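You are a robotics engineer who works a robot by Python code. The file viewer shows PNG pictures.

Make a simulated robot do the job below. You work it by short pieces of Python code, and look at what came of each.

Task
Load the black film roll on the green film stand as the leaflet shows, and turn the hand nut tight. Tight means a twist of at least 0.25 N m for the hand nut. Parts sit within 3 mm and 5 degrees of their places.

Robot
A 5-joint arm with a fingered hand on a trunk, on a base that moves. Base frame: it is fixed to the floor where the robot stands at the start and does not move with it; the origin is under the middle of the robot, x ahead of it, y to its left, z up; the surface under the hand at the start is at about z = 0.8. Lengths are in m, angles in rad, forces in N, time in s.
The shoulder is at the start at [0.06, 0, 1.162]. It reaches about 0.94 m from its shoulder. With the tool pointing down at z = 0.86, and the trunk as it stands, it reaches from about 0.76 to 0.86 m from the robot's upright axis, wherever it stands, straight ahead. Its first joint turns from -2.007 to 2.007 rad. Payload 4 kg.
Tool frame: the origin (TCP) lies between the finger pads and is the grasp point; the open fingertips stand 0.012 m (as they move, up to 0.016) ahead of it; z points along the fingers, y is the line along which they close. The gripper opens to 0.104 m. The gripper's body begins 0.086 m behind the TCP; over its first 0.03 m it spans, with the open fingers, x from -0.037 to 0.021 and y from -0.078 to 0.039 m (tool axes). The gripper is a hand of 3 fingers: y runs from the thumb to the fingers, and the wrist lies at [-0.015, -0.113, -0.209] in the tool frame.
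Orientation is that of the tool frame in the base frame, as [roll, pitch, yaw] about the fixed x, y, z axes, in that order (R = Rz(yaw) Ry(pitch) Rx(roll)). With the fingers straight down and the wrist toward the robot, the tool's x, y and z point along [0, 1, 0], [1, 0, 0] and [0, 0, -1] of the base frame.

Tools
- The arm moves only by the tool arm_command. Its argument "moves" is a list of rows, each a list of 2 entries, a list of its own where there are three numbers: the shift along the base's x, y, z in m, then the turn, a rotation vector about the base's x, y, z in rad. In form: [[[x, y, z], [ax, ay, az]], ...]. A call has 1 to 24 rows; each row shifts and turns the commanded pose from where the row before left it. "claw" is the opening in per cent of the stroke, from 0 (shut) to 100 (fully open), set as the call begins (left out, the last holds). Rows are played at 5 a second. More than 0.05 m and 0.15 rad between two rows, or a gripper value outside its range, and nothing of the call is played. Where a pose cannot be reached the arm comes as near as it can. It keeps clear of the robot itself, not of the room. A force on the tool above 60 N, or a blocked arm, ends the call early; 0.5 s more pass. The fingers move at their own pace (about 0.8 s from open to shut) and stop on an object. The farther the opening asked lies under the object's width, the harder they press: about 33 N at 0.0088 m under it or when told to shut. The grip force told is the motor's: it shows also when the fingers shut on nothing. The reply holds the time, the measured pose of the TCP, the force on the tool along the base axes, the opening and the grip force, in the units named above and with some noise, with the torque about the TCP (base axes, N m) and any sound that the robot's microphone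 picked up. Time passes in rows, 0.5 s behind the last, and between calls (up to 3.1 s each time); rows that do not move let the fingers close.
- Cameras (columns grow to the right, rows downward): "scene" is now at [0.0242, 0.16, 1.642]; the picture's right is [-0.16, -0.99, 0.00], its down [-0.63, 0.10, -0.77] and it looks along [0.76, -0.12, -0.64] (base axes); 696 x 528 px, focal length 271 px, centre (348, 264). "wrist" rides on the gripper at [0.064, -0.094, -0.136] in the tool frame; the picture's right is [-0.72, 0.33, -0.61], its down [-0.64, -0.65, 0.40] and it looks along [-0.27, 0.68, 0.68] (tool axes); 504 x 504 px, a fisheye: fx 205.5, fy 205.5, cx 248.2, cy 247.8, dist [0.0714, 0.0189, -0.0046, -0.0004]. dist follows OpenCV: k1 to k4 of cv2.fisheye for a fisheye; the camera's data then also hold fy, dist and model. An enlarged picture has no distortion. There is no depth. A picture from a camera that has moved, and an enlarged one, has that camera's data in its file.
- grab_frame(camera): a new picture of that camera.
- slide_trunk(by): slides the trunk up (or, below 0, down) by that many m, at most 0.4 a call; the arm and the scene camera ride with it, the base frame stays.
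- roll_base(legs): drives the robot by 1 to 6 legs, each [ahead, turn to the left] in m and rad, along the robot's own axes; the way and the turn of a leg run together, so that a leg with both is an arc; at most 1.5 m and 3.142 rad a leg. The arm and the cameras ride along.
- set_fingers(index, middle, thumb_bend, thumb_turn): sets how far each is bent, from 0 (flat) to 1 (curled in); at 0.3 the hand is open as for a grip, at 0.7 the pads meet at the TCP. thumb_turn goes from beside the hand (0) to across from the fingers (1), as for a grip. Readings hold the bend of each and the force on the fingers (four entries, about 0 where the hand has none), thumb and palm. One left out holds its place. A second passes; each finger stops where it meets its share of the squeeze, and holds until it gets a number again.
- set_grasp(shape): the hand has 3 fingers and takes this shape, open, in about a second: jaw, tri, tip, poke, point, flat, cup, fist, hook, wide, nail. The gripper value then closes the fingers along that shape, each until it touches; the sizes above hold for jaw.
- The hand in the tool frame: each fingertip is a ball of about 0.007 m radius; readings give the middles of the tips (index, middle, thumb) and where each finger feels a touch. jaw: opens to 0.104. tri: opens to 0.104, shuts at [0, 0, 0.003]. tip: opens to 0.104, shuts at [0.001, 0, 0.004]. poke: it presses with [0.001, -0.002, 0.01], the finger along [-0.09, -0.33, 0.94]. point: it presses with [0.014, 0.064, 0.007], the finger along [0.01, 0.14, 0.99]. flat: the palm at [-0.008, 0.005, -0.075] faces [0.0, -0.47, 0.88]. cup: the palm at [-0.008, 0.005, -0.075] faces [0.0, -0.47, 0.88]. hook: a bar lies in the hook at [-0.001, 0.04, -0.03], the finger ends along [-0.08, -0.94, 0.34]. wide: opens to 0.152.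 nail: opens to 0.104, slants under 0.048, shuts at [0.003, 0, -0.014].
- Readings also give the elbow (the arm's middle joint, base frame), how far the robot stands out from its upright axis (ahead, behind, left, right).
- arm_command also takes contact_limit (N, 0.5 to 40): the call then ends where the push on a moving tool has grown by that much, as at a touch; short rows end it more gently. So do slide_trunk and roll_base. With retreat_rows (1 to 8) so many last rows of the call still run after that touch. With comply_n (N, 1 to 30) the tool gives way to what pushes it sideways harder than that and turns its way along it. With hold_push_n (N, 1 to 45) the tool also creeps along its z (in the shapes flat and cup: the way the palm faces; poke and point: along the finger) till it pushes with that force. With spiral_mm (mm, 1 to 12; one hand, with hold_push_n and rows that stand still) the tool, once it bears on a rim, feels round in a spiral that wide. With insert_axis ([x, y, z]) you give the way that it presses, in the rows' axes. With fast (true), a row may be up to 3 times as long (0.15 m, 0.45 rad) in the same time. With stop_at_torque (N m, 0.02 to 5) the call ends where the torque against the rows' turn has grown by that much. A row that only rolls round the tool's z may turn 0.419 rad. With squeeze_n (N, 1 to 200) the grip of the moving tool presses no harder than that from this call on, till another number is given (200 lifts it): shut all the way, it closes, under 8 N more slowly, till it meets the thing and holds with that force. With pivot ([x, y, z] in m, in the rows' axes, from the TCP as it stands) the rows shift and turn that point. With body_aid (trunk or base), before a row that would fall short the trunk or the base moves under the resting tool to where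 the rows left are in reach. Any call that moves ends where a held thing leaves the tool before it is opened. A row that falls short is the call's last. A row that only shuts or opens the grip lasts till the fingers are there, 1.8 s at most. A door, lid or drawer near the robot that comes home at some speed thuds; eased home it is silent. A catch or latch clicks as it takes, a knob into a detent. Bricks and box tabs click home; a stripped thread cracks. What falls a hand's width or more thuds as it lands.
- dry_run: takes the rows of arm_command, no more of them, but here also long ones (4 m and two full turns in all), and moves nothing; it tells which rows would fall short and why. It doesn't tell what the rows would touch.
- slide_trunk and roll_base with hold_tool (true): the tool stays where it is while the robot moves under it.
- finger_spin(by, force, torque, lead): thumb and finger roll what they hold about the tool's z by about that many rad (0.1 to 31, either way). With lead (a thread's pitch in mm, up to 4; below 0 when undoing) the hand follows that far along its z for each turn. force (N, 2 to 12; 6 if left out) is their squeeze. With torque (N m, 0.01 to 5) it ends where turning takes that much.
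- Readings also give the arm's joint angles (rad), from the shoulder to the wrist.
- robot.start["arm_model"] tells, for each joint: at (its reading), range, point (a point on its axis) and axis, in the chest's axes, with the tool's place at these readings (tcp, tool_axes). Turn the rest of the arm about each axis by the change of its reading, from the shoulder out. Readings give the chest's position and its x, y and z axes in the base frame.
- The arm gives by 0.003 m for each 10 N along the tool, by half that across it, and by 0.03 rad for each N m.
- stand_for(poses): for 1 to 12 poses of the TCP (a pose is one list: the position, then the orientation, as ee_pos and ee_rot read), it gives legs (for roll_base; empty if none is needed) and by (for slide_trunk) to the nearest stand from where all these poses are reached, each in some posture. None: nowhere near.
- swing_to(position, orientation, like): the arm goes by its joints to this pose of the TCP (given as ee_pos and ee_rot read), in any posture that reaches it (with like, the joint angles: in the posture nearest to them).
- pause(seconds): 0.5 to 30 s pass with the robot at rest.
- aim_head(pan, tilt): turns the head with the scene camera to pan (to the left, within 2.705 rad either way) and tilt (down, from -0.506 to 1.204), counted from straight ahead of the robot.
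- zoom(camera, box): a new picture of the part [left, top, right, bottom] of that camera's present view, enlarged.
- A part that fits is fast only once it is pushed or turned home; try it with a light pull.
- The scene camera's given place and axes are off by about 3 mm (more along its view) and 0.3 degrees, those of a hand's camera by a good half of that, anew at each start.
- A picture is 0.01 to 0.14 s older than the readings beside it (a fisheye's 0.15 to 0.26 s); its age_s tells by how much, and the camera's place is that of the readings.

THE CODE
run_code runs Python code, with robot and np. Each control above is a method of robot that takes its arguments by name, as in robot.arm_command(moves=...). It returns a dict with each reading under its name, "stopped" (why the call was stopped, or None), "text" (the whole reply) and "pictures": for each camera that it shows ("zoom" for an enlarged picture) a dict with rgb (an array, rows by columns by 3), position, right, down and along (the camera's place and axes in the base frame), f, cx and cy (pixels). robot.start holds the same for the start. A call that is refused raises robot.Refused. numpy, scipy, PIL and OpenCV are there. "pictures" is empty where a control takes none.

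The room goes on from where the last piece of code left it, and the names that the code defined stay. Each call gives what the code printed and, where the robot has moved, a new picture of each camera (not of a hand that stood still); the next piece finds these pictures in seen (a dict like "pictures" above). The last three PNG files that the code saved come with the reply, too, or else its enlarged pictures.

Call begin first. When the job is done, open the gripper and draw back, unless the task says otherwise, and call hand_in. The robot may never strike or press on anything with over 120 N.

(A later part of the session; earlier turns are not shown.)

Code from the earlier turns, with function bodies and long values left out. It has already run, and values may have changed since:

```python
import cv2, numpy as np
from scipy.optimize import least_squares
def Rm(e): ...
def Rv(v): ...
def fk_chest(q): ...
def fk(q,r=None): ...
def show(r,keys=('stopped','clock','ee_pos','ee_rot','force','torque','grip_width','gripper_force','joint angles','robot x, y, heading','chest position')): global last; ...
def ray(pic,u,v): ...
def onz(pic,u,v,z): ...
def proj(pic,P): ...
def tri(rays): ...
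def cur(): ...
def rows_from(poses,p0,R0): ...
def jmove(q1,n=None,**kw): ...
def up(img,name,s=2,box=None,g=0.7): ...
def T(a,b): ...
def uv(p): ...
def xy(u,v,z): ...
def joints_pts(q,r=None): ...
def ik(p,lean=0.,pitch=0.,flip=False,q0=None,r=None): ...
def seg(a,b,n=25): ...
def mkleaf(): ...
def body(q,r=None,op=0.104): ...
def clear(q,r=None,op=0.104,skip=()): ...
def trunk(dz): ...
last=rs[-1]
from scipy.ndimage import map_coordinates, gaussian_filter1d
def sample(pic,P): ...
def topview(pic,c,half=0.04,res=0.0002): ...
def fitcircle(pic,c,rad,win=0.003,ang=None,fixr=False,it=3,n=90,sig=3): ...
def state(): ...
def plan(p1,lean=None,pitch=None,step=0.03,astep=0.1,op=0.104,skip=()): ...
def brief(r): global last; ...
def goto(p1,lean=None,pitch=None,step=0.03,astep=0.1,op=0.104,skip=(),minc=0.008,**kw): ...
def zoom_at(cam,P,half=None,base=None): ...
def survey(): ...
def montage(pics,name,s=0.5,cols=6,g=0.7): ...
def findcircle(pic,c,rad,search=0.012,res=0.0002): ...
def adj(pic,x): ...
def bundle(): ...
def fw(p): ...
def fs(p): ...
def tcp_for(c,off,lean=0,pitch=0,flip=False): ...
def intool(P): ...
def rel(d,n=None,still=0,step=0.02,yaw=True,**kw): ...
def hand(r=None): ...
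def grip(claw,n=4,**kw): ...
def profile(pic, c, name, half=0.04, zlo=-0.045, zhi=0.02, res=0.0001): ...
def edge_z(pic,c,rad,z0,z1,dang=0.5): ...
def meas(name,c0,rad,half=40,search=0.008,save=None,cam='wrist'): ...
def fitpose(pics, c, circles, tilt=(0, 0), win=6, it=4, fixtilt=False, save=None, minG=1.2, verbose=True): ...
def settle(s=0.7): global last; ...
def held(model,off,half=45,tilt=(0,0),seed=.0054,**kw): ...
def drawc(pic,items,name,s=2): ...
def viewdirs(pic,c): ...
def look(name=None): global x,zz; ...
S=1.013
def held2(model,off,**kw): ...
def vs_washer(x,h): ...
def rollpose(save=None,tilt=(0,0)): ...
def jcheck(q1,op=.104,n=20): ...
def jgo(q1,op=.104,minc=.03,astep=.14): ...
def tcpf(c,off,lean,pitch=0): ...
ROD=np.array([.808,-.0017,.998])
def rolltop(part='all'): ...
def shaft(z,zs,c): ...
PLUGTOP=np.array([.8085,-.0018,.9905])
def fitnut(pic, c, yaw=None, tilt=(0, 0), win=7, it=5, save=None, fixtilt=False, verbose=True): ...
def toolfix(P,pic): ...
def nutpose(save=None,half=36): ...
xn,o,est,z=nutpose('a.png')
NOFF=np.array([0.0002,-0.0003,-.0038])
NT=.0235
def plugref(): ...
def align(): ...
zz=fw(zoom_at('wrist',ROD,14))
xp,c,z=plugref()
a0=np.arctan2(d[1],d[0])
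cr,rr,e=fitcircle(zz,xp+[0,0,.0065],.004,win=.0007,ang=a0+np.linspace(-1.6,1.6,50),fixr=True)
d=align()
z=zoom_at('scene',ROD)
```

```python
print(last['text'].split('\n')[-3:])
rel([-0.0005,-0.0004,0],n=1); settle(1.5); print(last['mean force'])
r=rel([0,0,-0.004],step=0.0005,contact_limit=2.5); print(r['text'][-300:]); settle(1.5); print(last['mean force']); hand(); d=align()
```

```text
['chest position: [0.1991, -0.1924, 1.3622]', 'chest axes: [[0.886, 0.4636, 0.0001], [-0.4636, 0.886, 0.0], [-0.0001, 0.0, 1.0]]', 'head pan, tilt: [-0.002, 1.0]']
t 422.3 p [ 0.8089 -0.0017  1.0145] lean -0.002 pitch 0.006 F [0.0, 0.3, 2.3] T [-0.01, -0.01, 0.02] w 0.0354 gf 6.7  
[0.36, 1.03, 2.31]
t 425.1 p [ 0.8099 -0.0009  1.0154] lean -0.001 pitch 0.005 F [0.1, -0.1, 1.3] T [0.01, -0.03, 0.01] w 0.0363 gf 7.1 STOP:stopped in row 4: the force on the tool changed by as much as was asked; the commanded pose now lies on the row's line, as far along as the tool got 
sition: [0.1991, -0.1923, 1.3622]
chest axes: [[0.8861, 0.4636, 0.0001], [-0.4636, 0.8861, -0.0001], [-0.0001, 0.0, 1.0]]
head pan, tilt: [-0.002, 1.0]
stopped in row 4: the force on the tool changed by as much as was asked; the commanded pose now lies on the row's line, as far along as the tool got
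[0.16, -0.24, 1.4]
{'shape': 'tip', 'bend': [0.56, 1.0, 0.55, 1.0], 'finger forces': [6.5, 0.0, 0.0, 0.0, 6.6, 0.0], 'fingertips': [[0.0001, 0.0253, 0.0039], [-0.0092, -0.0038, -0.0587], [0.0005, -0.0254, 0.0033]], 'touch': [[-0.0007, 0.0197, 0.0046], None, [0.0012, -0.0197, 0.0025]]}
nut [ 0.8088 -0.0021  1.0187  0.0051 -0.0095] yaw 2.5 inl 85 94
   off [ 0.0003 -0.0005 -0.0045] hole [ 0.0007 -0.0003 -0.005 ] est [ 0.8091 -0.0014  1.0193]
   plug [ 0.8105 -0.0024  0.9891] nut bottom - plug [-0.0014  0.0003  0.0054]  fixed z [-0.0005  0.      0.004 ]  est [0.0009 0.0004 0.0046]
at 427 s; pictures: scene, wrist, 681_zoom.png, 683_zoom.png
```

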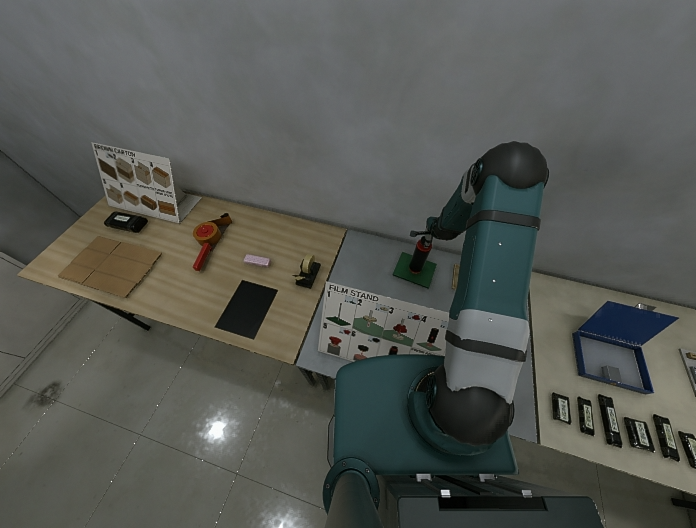

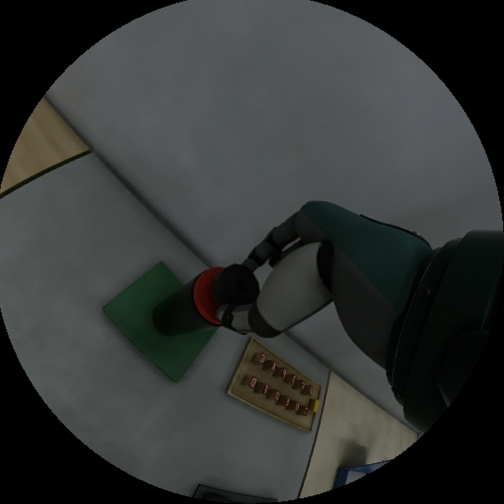

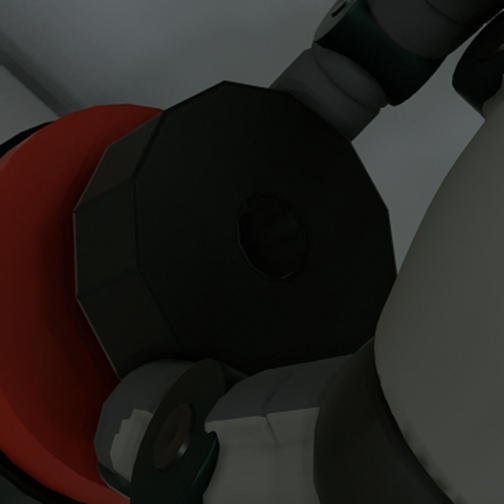

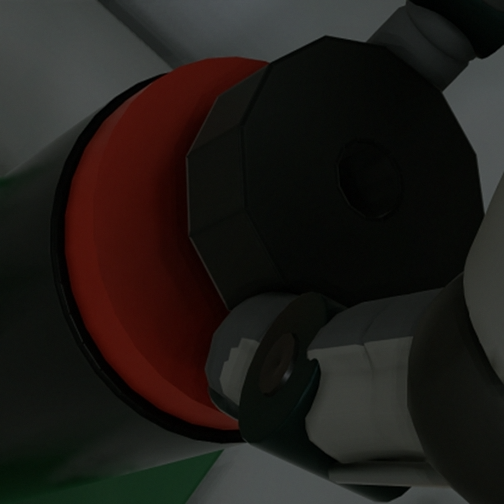

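```python
def spin(**kw):
    r=robot.finger_spin(**kw); brief(r); hand(); print({k:v for k,v in r.items() if k not in robot.start and k not in('text','pictures')}); return r
def nutfree(zguess,save=None):
    c0=np.r_[PLUGTOP[:2],zguess]; z=fw(zoom_at('wrist',c0-[0,0,.006],38)); c,rr,e=findcircle(z,c0,.0056,search=.004); xn=fitnut(z,c,save=save); xp,cc,z2=plugref()
    print('   nut top - plug top',xn[:3]-xp,'hole',c); return xn
r=spin(by=1.6,force=6,lead=1.5,torque=0.15); settle(); print(last['mean force'])
xn=nutfree(1.018,'a.png')
```

```text
t 435.5 p [ 0.8094 -0.0025  1.0127] lean -0.001 pitch 0.005 F [-0.6, 0.6, 0.0] T [-0.02, 0.02, 0.0] w 0.0413 gf 0.0  
{'shape': 'tip', 'bend': [0.53, 0.96, 0.56, 1.0], 'finger forces': [0.0, 0.0, 0.0, 0.0, 0.0, 0.0], 'fingertips': [[0.008, 0.0277, 0.0048], [-0.0089, -0.0033, -0.0521], [-0.0083, -0.0294, 0.0029]]}
{'fingers rolled': 1.606, 'strokes': 4}
[-0.14, 0.32, 0.23]
nut [ 0.8084 -0.0024  1.0185 -0.0036 -0.023 ] yaw 26.3 inl 84 106
   nut top - plug top [-0.0014  0.0002  0.0286] hole [ 0.8092 -0.0027  1.018 ]
at 436 s; pictures: scene, wrist, a.png
```

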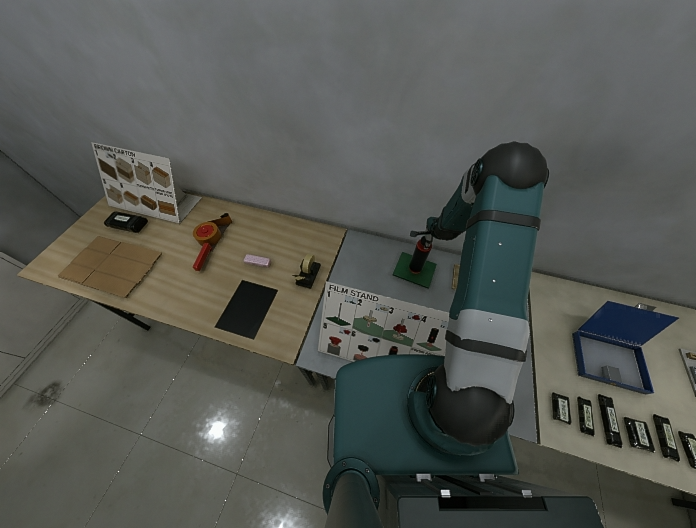

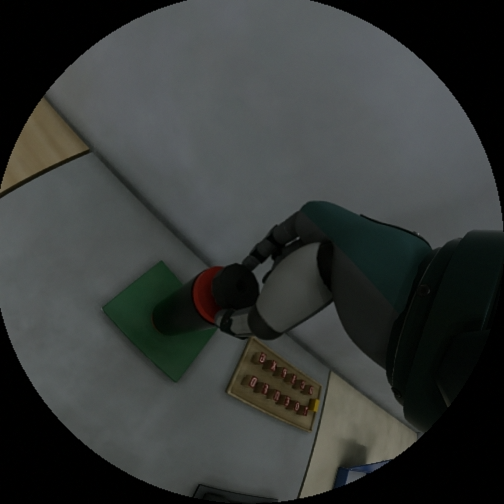

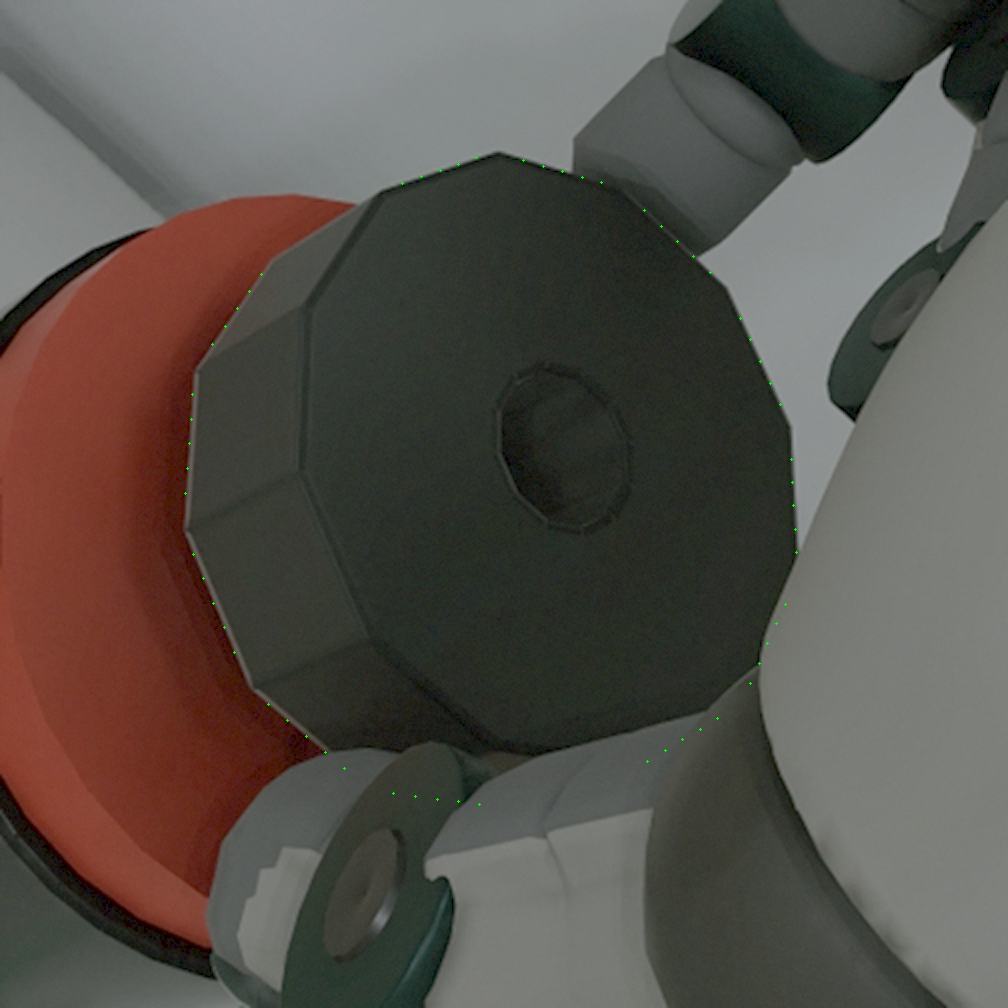

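```python
r=spin(by=11,force=6,lead=1.5,torque=0.15); settle(); print(last['mean force'])
xn=nutfree(1.016,'a.png')
```

```text
t 476.2 p [ 0.8099 -0.0028  1.0106] lean -0.001 pitch 0.005 F [0.8, -0.5, 0.1] T [-0.03, -0.01, 0.01] w 0.0389 gf 0.0  
{'shape': 'tip', 'bend': [0.54, 0.95, 0.58, 1.0], 'finger forces': [0.0, 0.0, 0.0, 0.0, 0.0, 0.1], 'fingertips': [[0.0094, 0.028, 0.0051], [-0.009, -0.0039, -0.0499], [-0.0096, -0.0289, 0.0033]]}
{'mean force': [0.1, -0.07, 0.26], 'fingers rolled': 11.013, 'strokes': 19}
[-0.06, -0.06, -0.25]
nut [ 0.8085 -0.0019  1.0162  0.0031 -0.0121] yaw 29.6 inl 88 104
   nut top - plug top [-0.002   0.0002  0.0258] hole [ 0.8092 -0.0018  1.016 ]
at 477 s; pictures: scene, wrist, a.png
```

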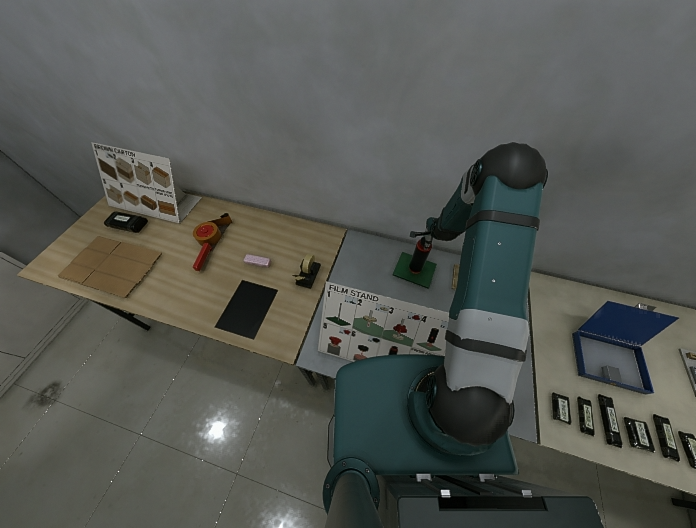

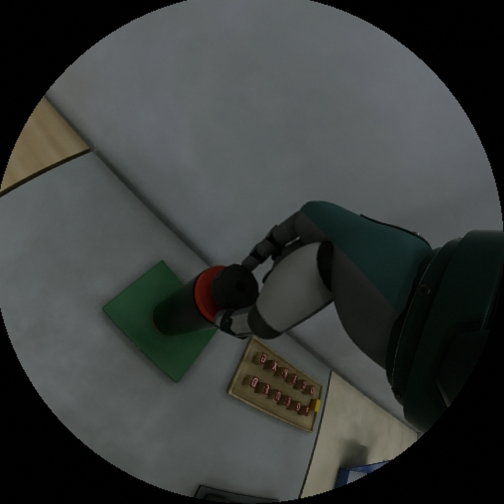

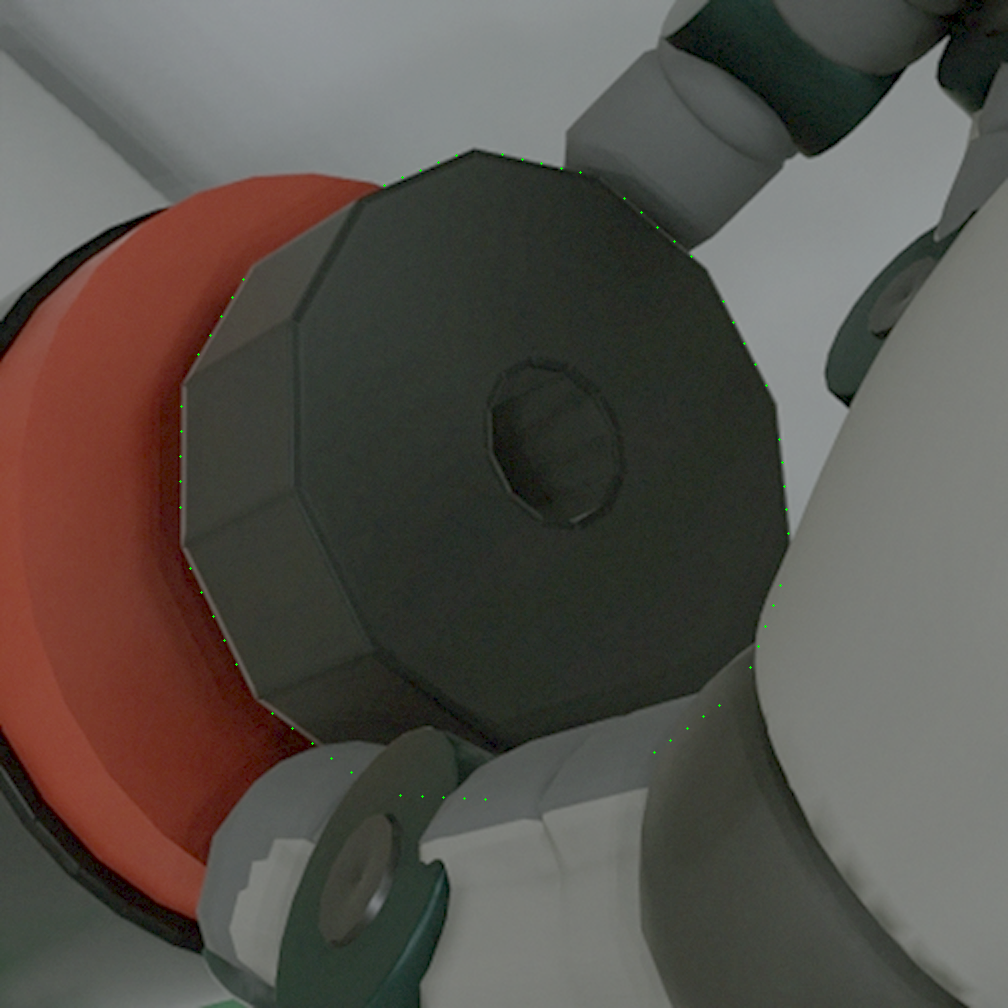

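```python
r=spin(by=14,force=6,lead=1.5,torque=0.15); print(r['text'][-400:]); settle(); print(last['mean force'])
xn=nutfree(1.014,'a.png')
```

```text
t 507.3 p [ 0.8102 -0.0029  1.0099] lean -0.001 pitch 0.006 F [1.5, -1.1, 0.8] T [0.01, -0.01, -0.03] w 0.0336 gf 9.1 STOP:the wrist has no room to roll 
{'shape': 'tip', 'bend': [0.56, 1.0, 0.55, 1.0], 'finger forces': [8.8, 0.0, 0.0, 0.0, 7.6, 0.0], 'fingertips': [[-0.0001, 0.0238, 0.0044], [-0.009, -0.0026, -0.0593], [-0.0001, -0.0274, 0.0027]], 'touch': [[0.001, 0.0187, 0.0038], None, [0.0005, -0.0215, 0.0025]]}
{'mean force': [0.9, -0.43, 0.01], 'touch': [[0.001, 0.0187, 0.0038], None, [0.0005, -0.0215, 0.0025]], 'fingers rolled': 6.772, 'strokes': 11}
0.002]
elbow: [0.5372, -0.091, 1.5326]
trunk travel left (down, up): [-0.875, 0.115]
robot x, y, heading: [0.1974, -0.1934, 0.48]
stands out: [0.678, 0.286, 0.326, 0.326]
chest position: [0.1995, -0.1924, 1.3622]
chest axes: [[0.886, 0.4637, -0.0001], [-0.4637, 0.886, 0.0001], [0.0001, 0.0, 1.0]]
head pan, tilt: [-0.002, 1.0]
fingers rolled: 6.772
strokes: 11
stopped: the wrist has no room to roll
[0.86, -0.47, 0.39]
nut [ 0.808  -0.002   1.0138 -0.0034 -0.0081] yaw 20.3 inl 91 103
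   nut top - plug top [-0.0016  0.0003  0.0237] hole [ 0.808  -0.0019  1.014 ]
at 508 s; pictures: scene, wrist, a.png
```

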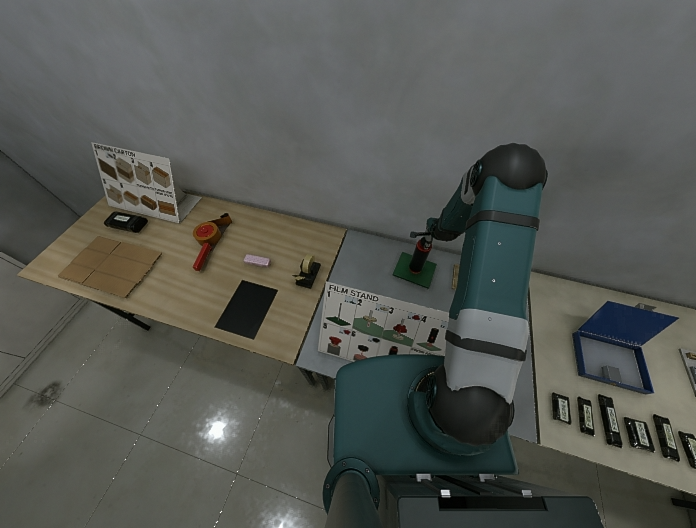

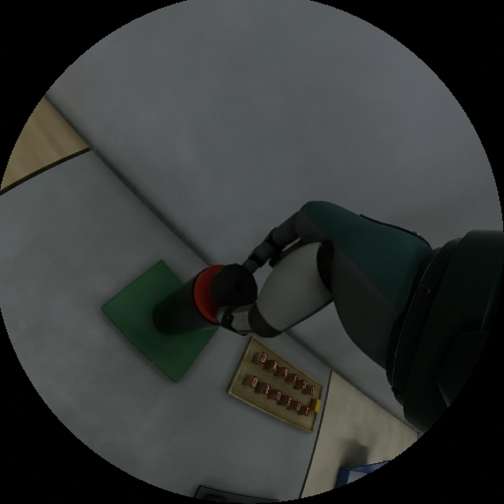

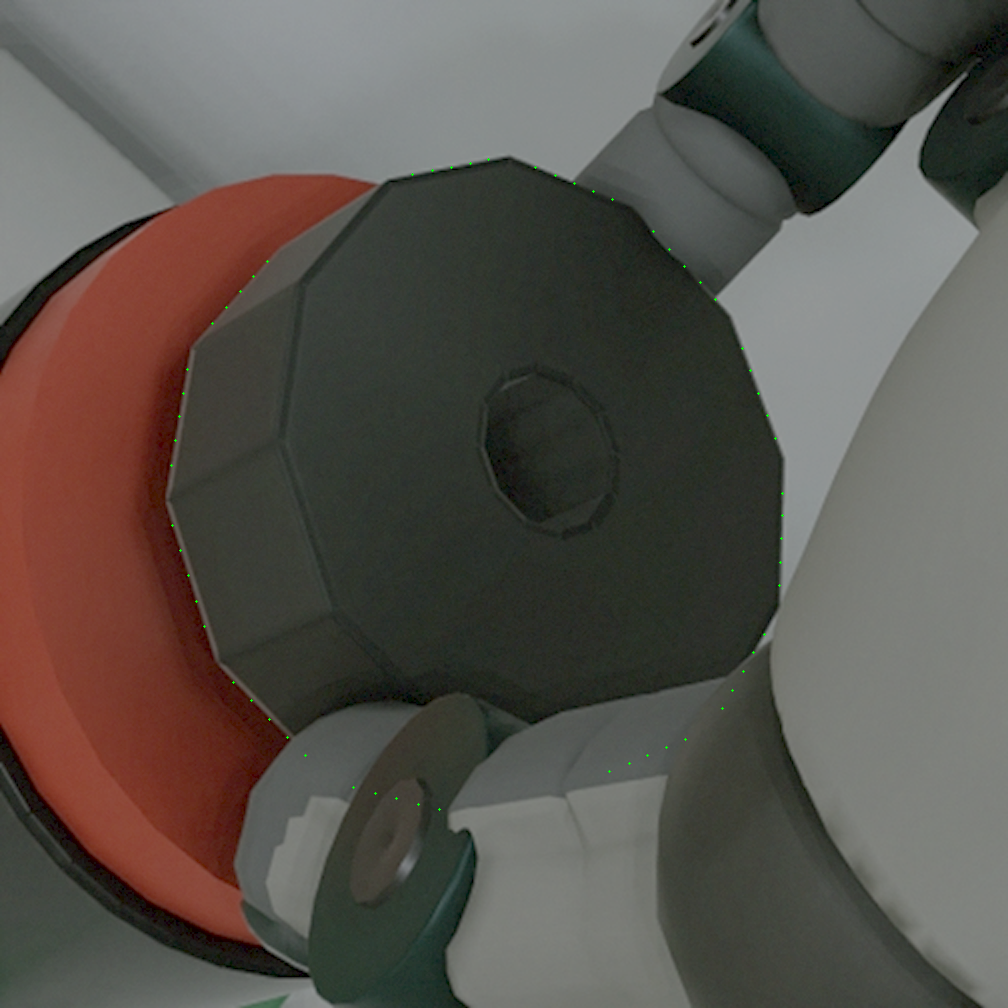

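```python
grip(55,n=3,squeeze_n=20)
def platecheck():
    z=robot.zoom(camera='scene',box=[360,225,476,313])['pictures']['zoom']; pic=fs(z); out=[]
    g=lambda I:(I[...,1]-(I[...,0]+I[...,2])/2)
    for a,b in (((.745,.072),(.862,.078)),((.742,.068),(.747,-.04))):
        a=np.array(a);b=np.array(b); t=(b-a)/np.linalg.norm(b-a); n=np.array([-t[1],t[0]]); n=n if n@(a-ROD[:2])>0 else -n
        s=np.arange(-.02,.025,.0001); ts=np.linspace(.12,.88,30); E=[]
        for k in ts:
            q=a+(b-a)*k; I=sample(pic,np.c_[q+s[:,None]*n,np.full(len(s),.815)]); G=gaussian_filter1d(g(I),4,order=1); E.append(q+s[G.argmin()]*n)
        E=np.array(E); f=lambda y:(E-ROD[:2])@np.array([np.cos(y[0]),np.sin(y[0])])-y[1]
        so=least_squares(f,[np.arctan2(n[1],n[0]),.07],loss='cauchy',f_scale=3e-4); out+=[np.degrees(so.x[0]),so.x[1]*1000]
    return np.round(out,2),z
pc0,z=platecheck(); print('plate',pc0)
PINCH=np.array([0,-.0008,.0035])
AX=np.array([.8085,-.0018,1.0068])
goto(tcpf(AX,PINCH,-0.26),-0.26,0,op=.057,step=.01,astep=.06,skip=('rod','roll')); settle()
xn=nutfree(1.014,'a.png'); p,R=cur(); print('y az',np.degrees(np.arctan2(R[1,1],R[0,1])),'nut vs pinch',xn[:3]-(p+R@PINCH))
print(platecheck()[0])
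```

```text
t 509.6 p [ 0.8098 -0.0026  1.0099] lean -0.001 pitch 0.006 F [0.4, 0.0, 0.4] T [0.01, -0.03, 0.02] w 0.0581 gf 0.0  
{'shape': 'tip', 'bend': [0.47, 0.93, 0.48, 1.0], 'finger forces': [0.0, 0.0, 0.0, 0.0, 0.1, 0.1], 'fingertips': [[0.0004, 0.0362, 0.0038], [-0.0093, -0.0041, -0.0462], [0.0, -0.0371, 0.0024]]}
plate [  93.36   78.94 -176.57   69.96]
t 511.7 p [ 0.8075 -0.0015  1.0099] lean -0.258 pitch 0.002 F [0.6, -0.7, -0.1] T [-0.01, -0.01, 0.01] w 0.0581 gf 0.1  
nut [ 0.8077 -0.0015  1.0132 -0.004  -0.0126] yaw 20.3 inl 122 122
   nut top - plug top [-0.0018  0.0002  0.0234] hole [ 0.8074 -0.0015  1.014 ]
y az 34.99942201143753 nut vs pinch [0.0005 0.0011 0.0067]
[  93.36   78.91 -176.92   70.02]
at 512 s; pictures: scene, wrist, a.png
```

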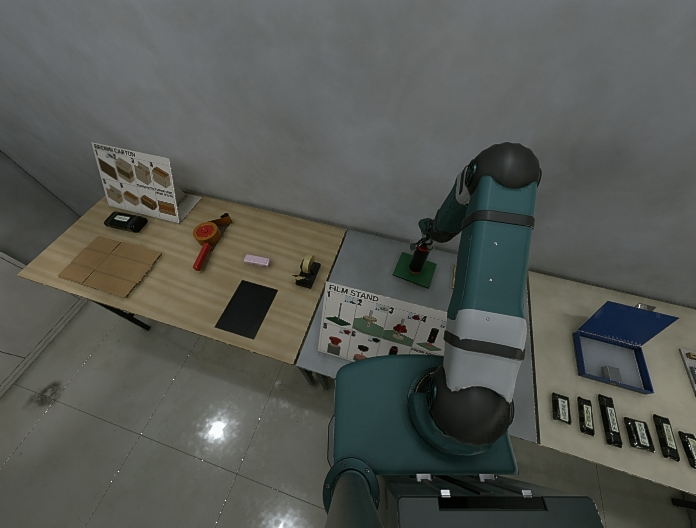

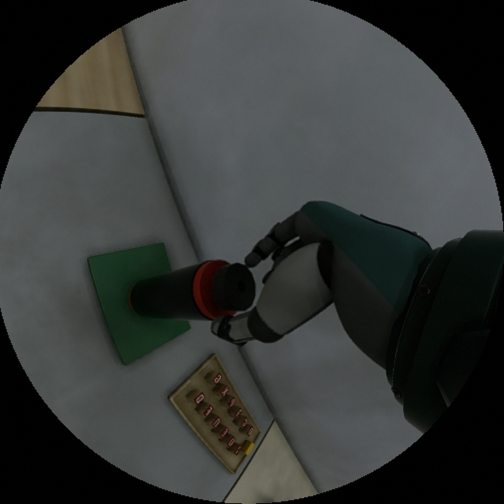

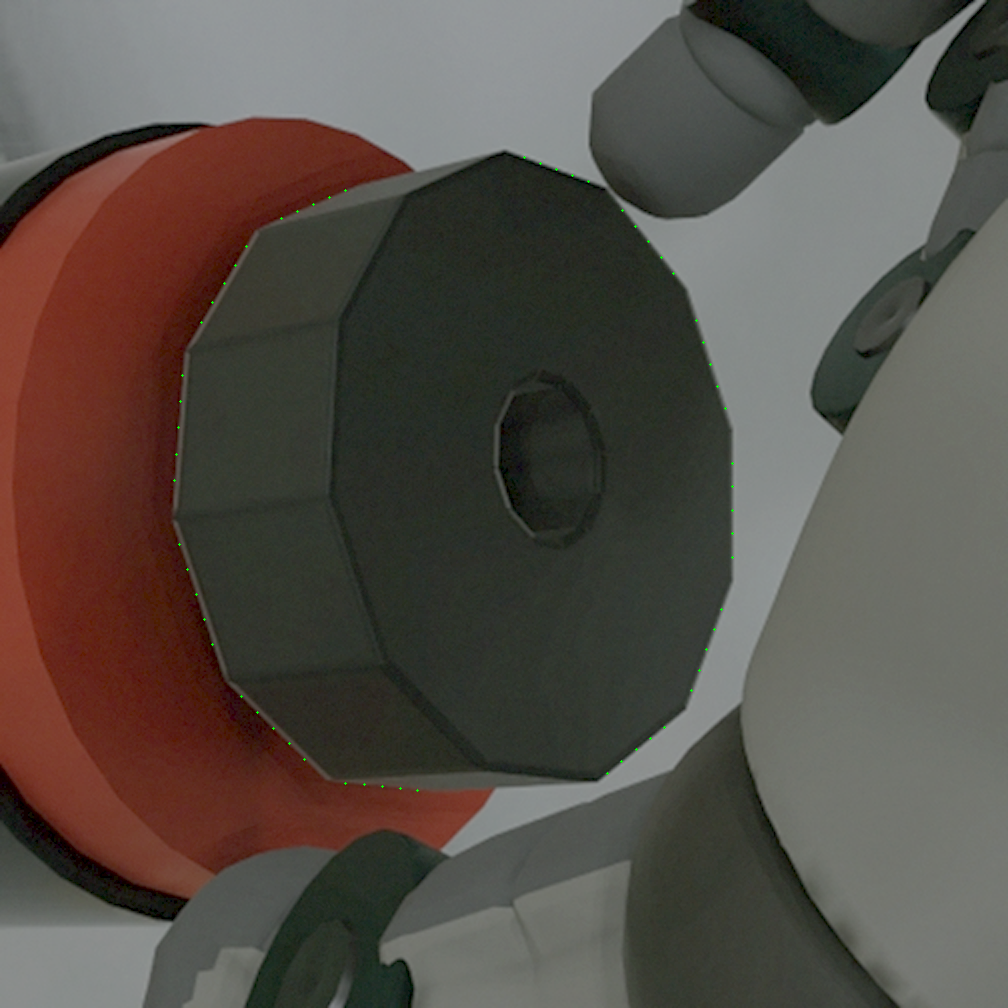

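```python
def wrench(n=8):
    global last
    F=[];T=[]
    for i in range(n):
        last=robot.pause(seconds=0.5); F.append(last['mean force']); T.append(last['torque'])
    return np.mean(F,0),np.mean(T,0)
F0,T0=wrench(16); print('zero',F0,T0)
rel([0.0007,0.0006,0],n=1)
grip(0,n=6,squeeze_n=7); print(wrench(3))
grip(0,n=4,squeeze_n=20); print(wrench(6)); hand()
xn=nutfree(1.014,'a.png')
```

```text
zero [-0.0213 -0.0119  0.0888] [-0.0006 -0.0019 -0.0006]
t 520.9 p [ 0.8094 -0.0006  1.0089] lean -0.254 pitch 0.003 F [0.3, -0.1, -0.5] T [-0.06, 0.01, 0.03] w 0.0581 gf 0.1  
t 523.3 p [ 0.8096 -0.0003  1.0087] lean -0.255 pitch 0.001 F [1.0, -0.5, 0.1] T [0.02, 0.01, 0.01] w 0.0342 gf 6.9  
{'shape': 'tip', 'bend': [0.56, 0.99, 0.55, 1.0], 'finger forces': [7.4, 0.0, 0.0, 0.0, 6.5, 0.0], 'fingertips': [[-0.0001, 0.0241, 0.0046], [-0.0078, -0.0042, -0.0564], [0.0, -0.0269, 0.0032]], 'touch': [[0.0, 0.0187, 0.0042], None, [-0.0004, -0.0214, 0.0032]]}
(array([ 1.0433, -0.2933,  0.0833]), array([ 0.0267, -0.0133,  0.02  ]))
t 525.7 p [ 0.8113 -0.0019  1.0097] lean -0.257 pitch 0.004 F [1.7, -1.0, 0.3] T [0.03, -0.08, -0.11] w 0.0321 gf 20.2  
{'shape': 'tip', 'bend': [0.57, 1.0, 0.56, 1.0], 'finger forces': [19.8, 0.0, 0.0, 0.1, 18.5, 0.0], 'fingertips': [[0.0018, 0.0227, 0.0037], [-0.0082, -0.0023, -0.0582], [0.001, -0.0256, 0.0021]], 'touch': [[0.0014, 0.019, 0.004], None, [0.0013, -0.0213, 0.0032]]}
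(array([ 2.4167, -1.175 ,  1.055 ]), array([ 0.0117, -0.0533, -0.0833]))
{'shape': 'tip', 'bend': [0.57, 1.0, 0.55, 1.0], 'finger forces': [20.4, 0.0, 0.0, 0.1, 19.5, 0.0], 'fingertips': [[0.0018, 0.0227, 0.0037], [-0.008, -0.0021, -0.0585], [0.001, -0.0256, 0.0021]], 'touch': [[0.0017, 0.0188, 0.0037], None, [0.0007, -0.021, 0.0031]]}
nut [ 0.8082 -0.0022  1.014  -0.0073 -0.0081] yaw 20.2 inl 89 108
   nut top - plug top [-0.0021  0.0002  0.0237] hole [ 0.8088 -0.0024  1.014 ]
at 529 s; pictures: scene, wrist, a.png
```

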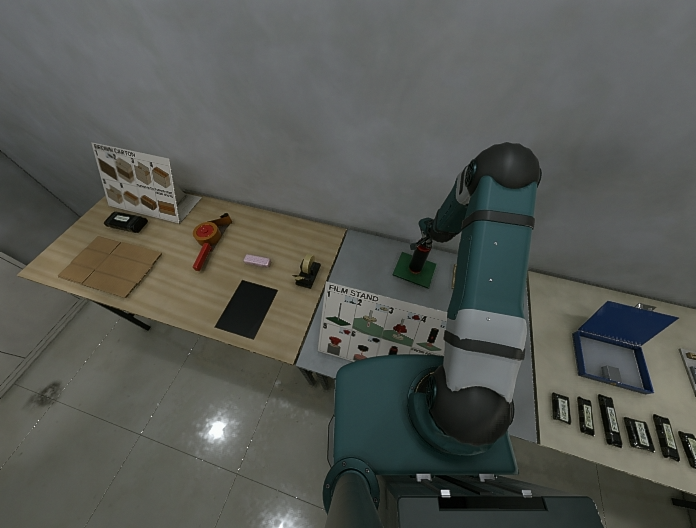

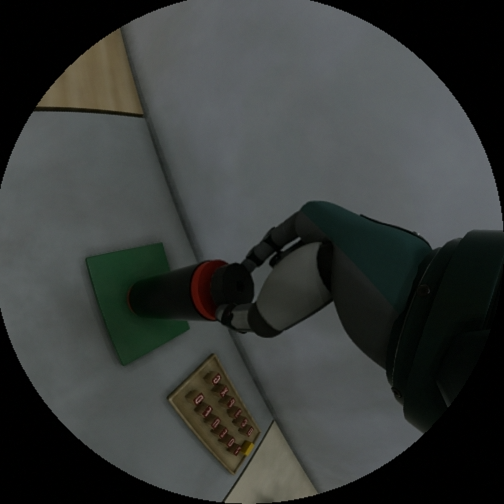

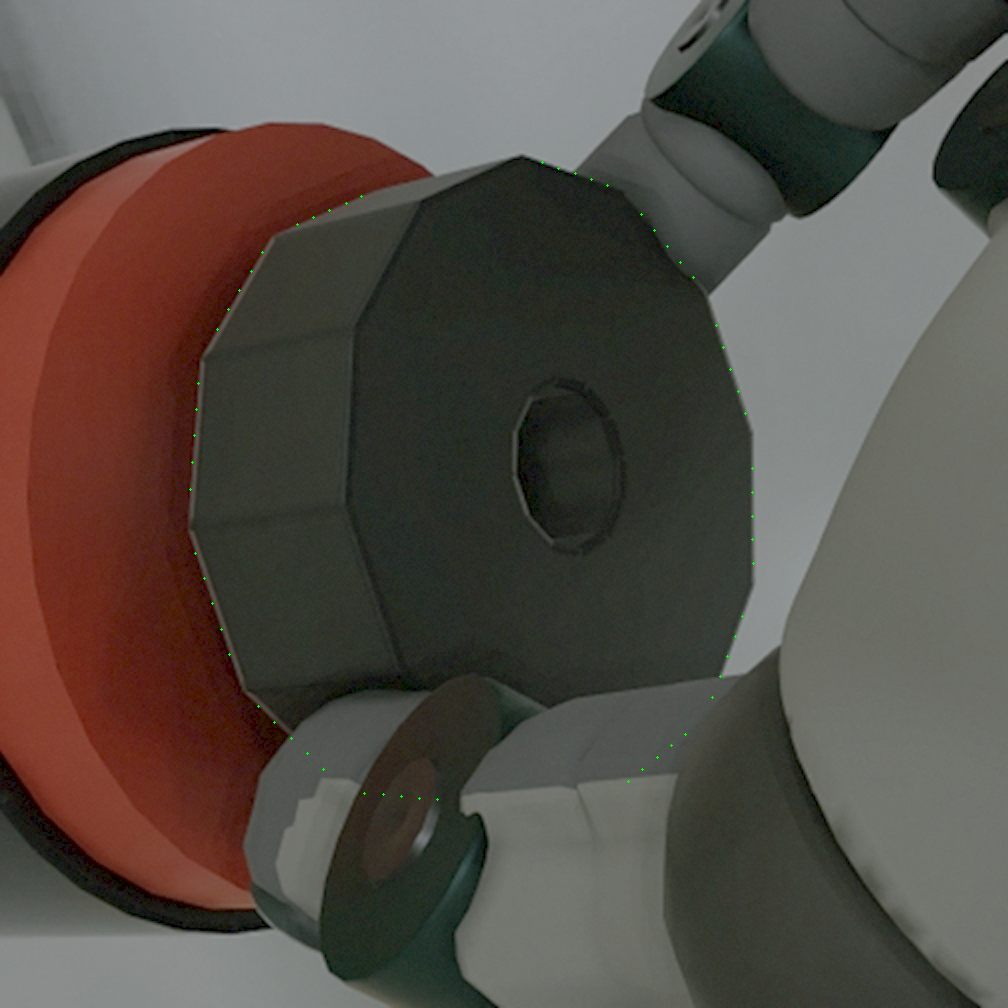

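```python
LAM=state()[1]; LOG=[]
def pose_l(l):
    p=tcpf(AX,PINCH,l); q,e=ik(p,l,0,q0=np.array(last['joint angles'])); return p,fk(q)[1]
def twist(dl,F,g=0.00022):
    global LAM,last
    a=pose_l(LAM); b=pose_l(LAM+dl); row=rows_from([b],*a)[0]; LAM+=dl
    corr=np.clip(g*np.array([F[0],F[1],F[2]-1.0]),-.0008,.0008)
    half=[list(map(float,(np.array(row[0])+corr)/3)),list(map(float,np.array(row[1])/3))]
    r=robot.arm_command(moves=[half]*3); last=r
    ex=[x for x in r['text'].split('\n') if not any(x.startswith(k+':') for k in robot.start) and not x.startswith(('touch','mean force'))]
    if r['stopped'] or ex: print('!!',r['stopped'],ex)
    return r
def nutyaw():
    c0=np.r_[PLUGTOP[:2],1.014]; z=fw(zoom_at('wrist',c0-[0,0,.006],38)); c,rr,e=findcircle(z,c0,.0056,search=.004); xn=fitnut(z,c,verbose=False); return np.degrees(xn[5])%30,xn,z
def report(n=4):
    F,T=wrench(n); y,xn,z=nutyaw(); p,R=cur(); az=np.degrees(np.arctan2(R[1,1],R[0,1]))
    print('lam %.3f az %.1f nut %.1f'%(LAM,az,y),'F',F.round(1),'T',T.round(3),'ff',last['finger forces'][0],last['finger forces'][4],'tips x',last['fingertips'][0][0],last['fingertips'][2][0],'plate',platecheck()[0]); LOG.append((LAM,az,y,F,T)); return F,T,z
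F=np.array([2.4,-1.2,1.05])
twist(0,F); F,T,z=report()
for i in range(8):
    r=twist(0.025,F); F,T,z=report()
    if r['stopped'] or np.hypot(*F[:2])>4 or T[2]>0.3: break
up(z['rgb'],'a.png',1.6,g=.5)
```

```text
!! None ["joints allow a turn about the tool's z of: [0.0, 0.0]"]
lam -0.258 az 35.1 nut 20.5 F [ 3.3 -2.7  1.3] T [ 0.    -0.025  0.008] ff 19.9 18.9 tips x 0.0014 0.001 plate [  93.34   78.92 -176.39   69.88]
!! None ["joints allow a turn about the tool's z of: [0.0, 0.0]"]
lam -0.233 az 33.6 nut 20.0 F [ 2.7 -3.   1.3] T [-0.022 -0.008  0.132] ff 19.7 19.1 tips x 0.0014 0.001 plate [  93.37   78.93 -176.65   70.16]
at 534 s; pictures: scene, wrist, a.png
```

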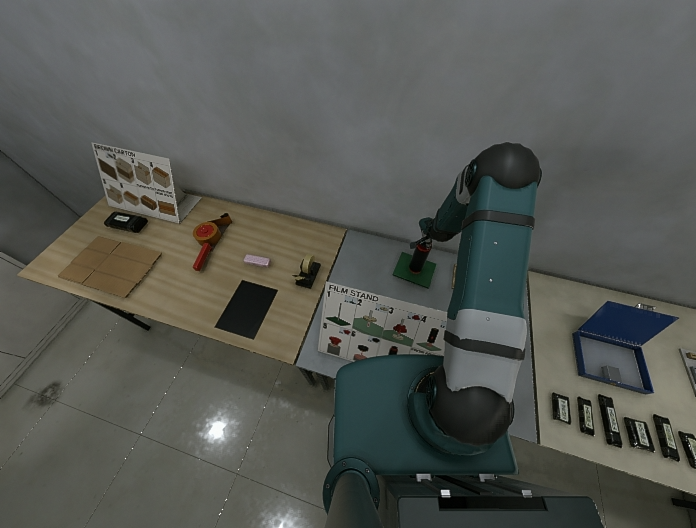

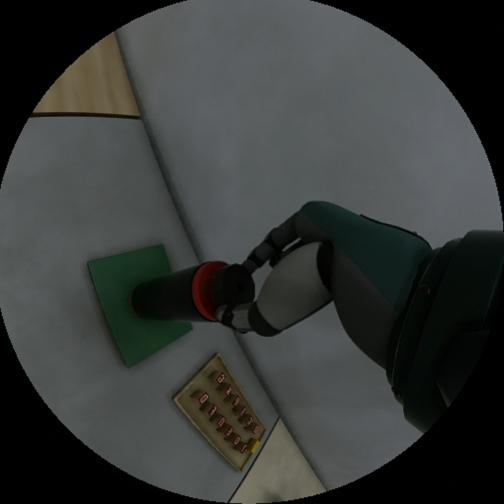

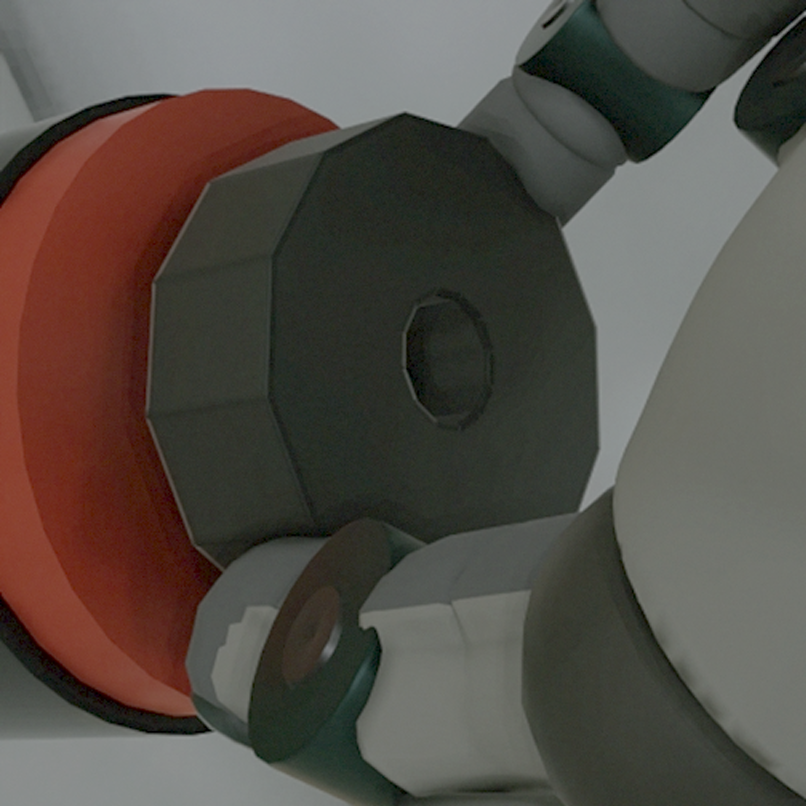

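```python
def twist(dl,F,g=0.00022):
    global LAM,last
    a=pose_l(LAM); b=pose_l(LAM+dl); row=rows_from([b],*a)[0]; LAM+=dl
    corr=np.clip(g*np.array([F[0],F[1],F[2]-1.0]),-.0008,.0008)
    half=[list(map(float,(np.array(row[0])+corr)/3)),list(map(float,np.array(row[1])/3))]
    r=robot.arm_command(moves=[half]*3); last=r
    ex=[x for x in r['text'].split('\n') if not any(x.startswith(k+':') for k in robot.start) and not x.startswith(('touch','mean force','joints allow'))]
    if r['stopped'] or ex: print('!!',r['stopped'],ex)
    return r
for i in range(4):
    twist(0,F); F,T,z=report(); print('   ',last['ee_pos'])
    if np.hypot(*F[:2])<1.2 or np.hypot(*F[:2])>5: break
```

```text
lam -0.233 az 33.6 nut 19.7 F [ 1.2 -2.1  1. ] T [-0.03   0.008  0.158] ff 19.0 19.6 tips x 0.0014 0.001 plate [  93.36   78.87 -176.64   69.94]
    [0.8113, -0.0018, 1.0098]
lam -0.233 az 33.6 nut 19.3 F [ 0.3 -1.9  0.5] T [-0.015  0.035  0.17 ] ff 19.1 20.1 tips x 0.0014 0.0021 plate [  93.37   78.88 -176.7    70.06]
    [0.8115, -0.002, 1.0099]
lam -0.233 az 33.4 nut 19.2 F [-2.   2.   0.1] T [-0.008  0.035  0.122] ff 19.6 20.1 tips x 0.0014 0.0021 plate [  93.38   78.91 -176.59   70.08]
    [0.8096, -0.0026, 1.0096]
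lam -0.233 az 33.4 nut 18.9 F [-2.1  2.6  0.1] T [-0.002  0.032  0.108] ff 19.8 20.2 tips x 0.0014 0.0021 plate [  93.27   78.9  -176.87   70.1 ]
    [0.8096, -0.0026, 1.0095]
at 546 s; pictures: scene, wrist, 789_zoom.png, 796_zoom.png, 797_zoom.png
```

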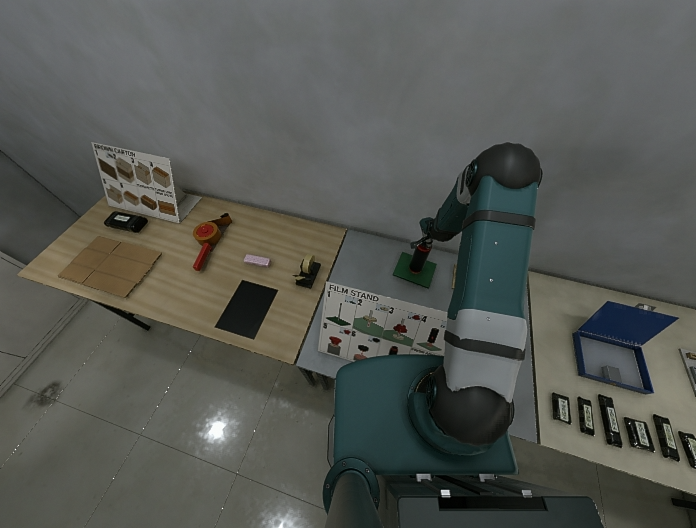

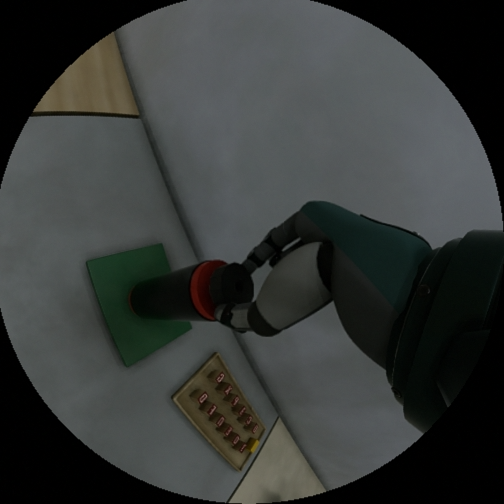

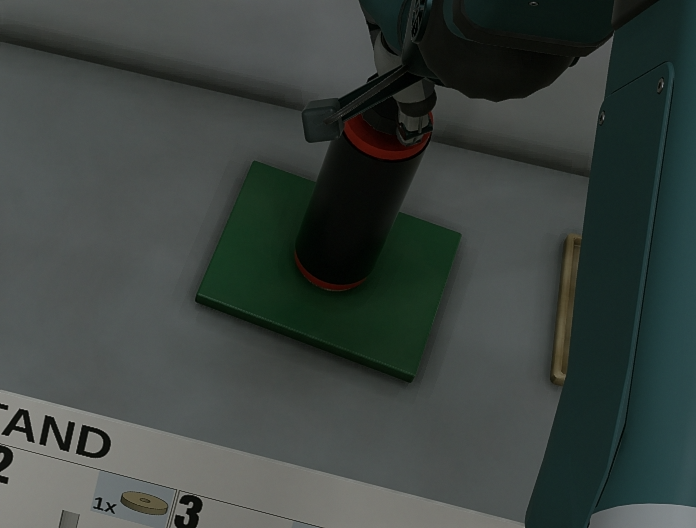

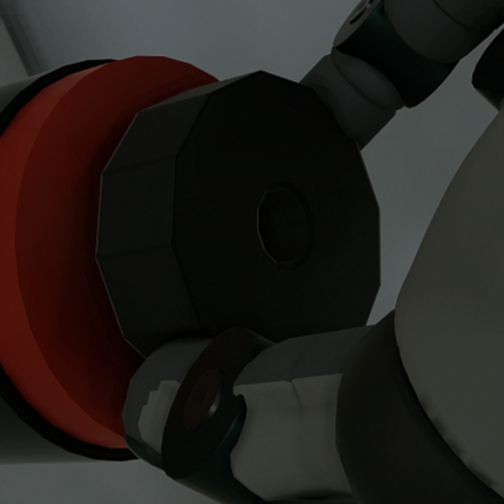

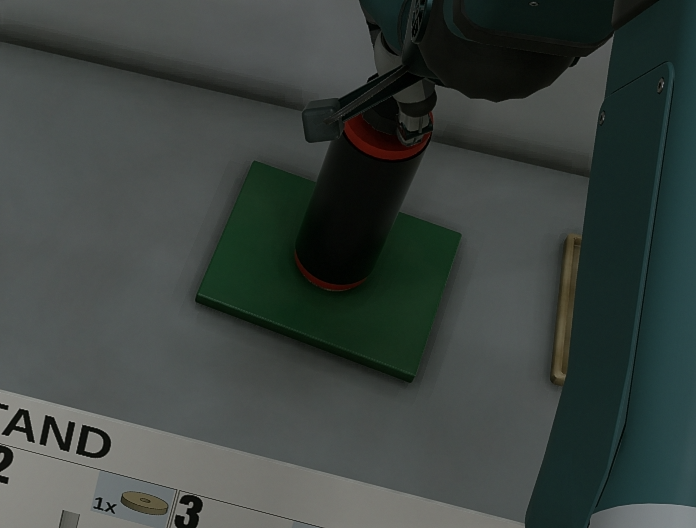

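```python
for i in range(10):
    r=twist(0.025,F,g=0.0001); F,T,z=report()
    if r['stopped'] or np.hypot(*F[:2])>5 or T[2]>0.3: break
up(z['rgb'],'a.png',1.6,g=.5); hand()
```

```text
lam -0.208 az 31.6 nut 18.7 F [-2.1  2.3  1.6] T [-0.015  0.     0.13 ] ff 19.8 20.5 tips x 0.0014 0.001 plate [  93.33   78.89 -176.63   70.16]
lam -0.183 az 29.9 nut 18.3 F [-1.  -0.7  0.5] T [ 0.025 -0.07   0.135] ff 19.0 20.3 tips x 0.0021 0.001 plate [  93.34   78.9  -176.43   69.85]
lam -0.158 az 28.2 nut 16.6 F [-0.1 -3.1  0.5] T [-0.012 -0.032  0.298] ff 19.3 20.9 tips x -0.0004 0.001 plate [  93.29   78.92 -176.89   70.07]
lam -0.133 az 26.1 nut 14.1 F [ 0.5 -1.2  0.4] T [ 0.005 -0.02   0.345] ff 20.4 20.3 tips x -0.0004 0.001 plate [  93.37   78.91 -176.76   70.23]
{'shape': 'tip', 'bend': [0.57, 1.0, 0.55, 1.0], 'finger forces': [20.4, 0.0, 0.1, 0.0, 20.3, 0.0], 'fingertips': [[-0.0004, 0.0224, 0.0052], [-0.008, -0.0021, -0.0585], [0.001, -0.0271, 0.0036]], 'touch': [[-0.0005, 0.0187, 0.0039], None, [0.0014, -0.0224, 0.0024]]}
at 557 s; pictures: scene, wrist, a.png
```

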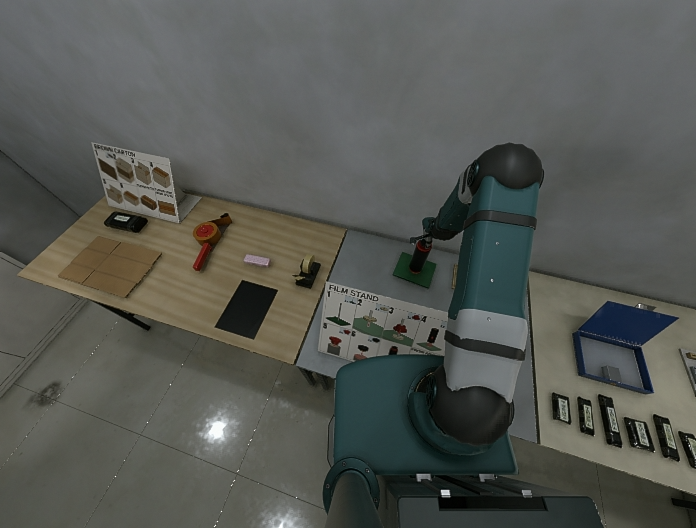

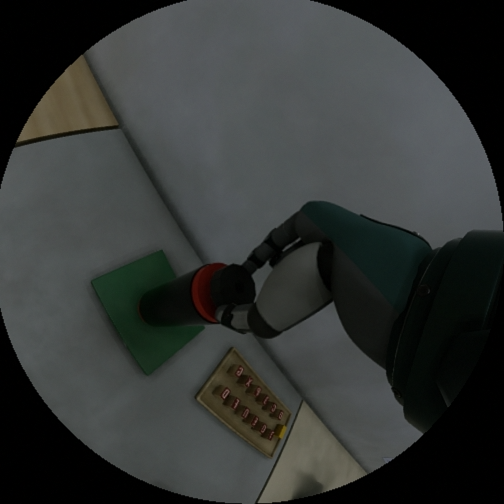

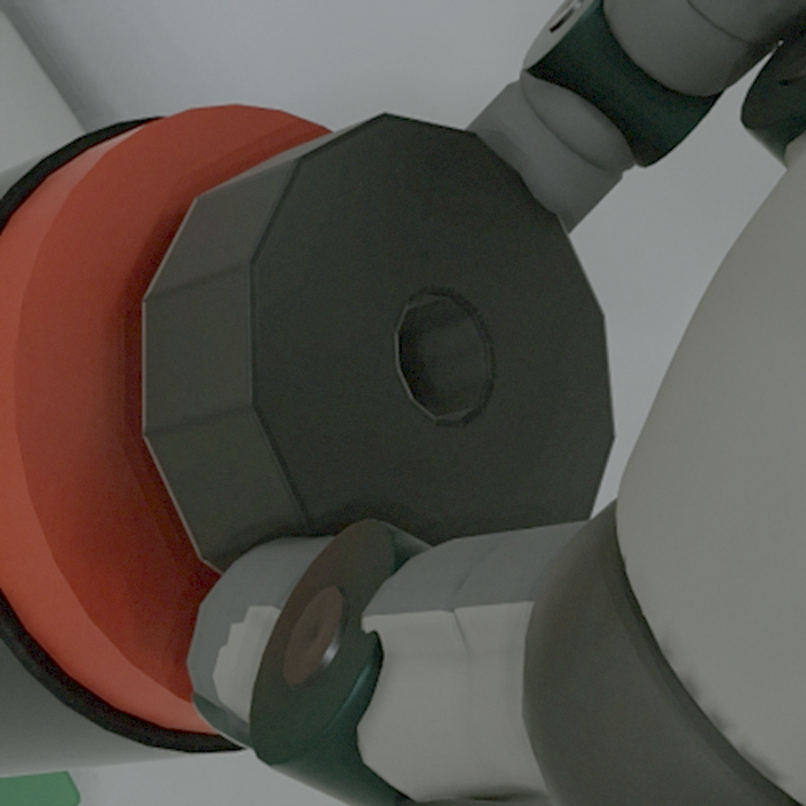

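```python
for i in range(3): F,T,z=report(10)
```

```text
lam -0.133 az 25.8 nut 12.5 F [-0.4 -1.   0.3] T [-0.009 -0.034  0.272] ff 19.0 20.1 tips x 0.0004 0.0017 plate [  93.36   78.92 -176.22   69.94]
lam -0.133 az 25.7 nut 12.0 F [-1.7  1.4  0.1] T [ 0.001 -0.035  0.147] ff 19.3 20.1 tips x 0.0004 0.0012 plate [  93.34   79.   -176.46   69.88]
lam -0.133 az 25.7 nut 11.9 F [-2.3  3.3 -0.1] T [ 0.016 -0.036  0.093] ff 19.5 20.2 tips x 0.0004 0.0012 plate [  93.35   78.91 -176.89   70.23]
at 573 s; pictures: scene, wrist, 857_zoom.png, 869_zoom.png, 870_zoom.png
```

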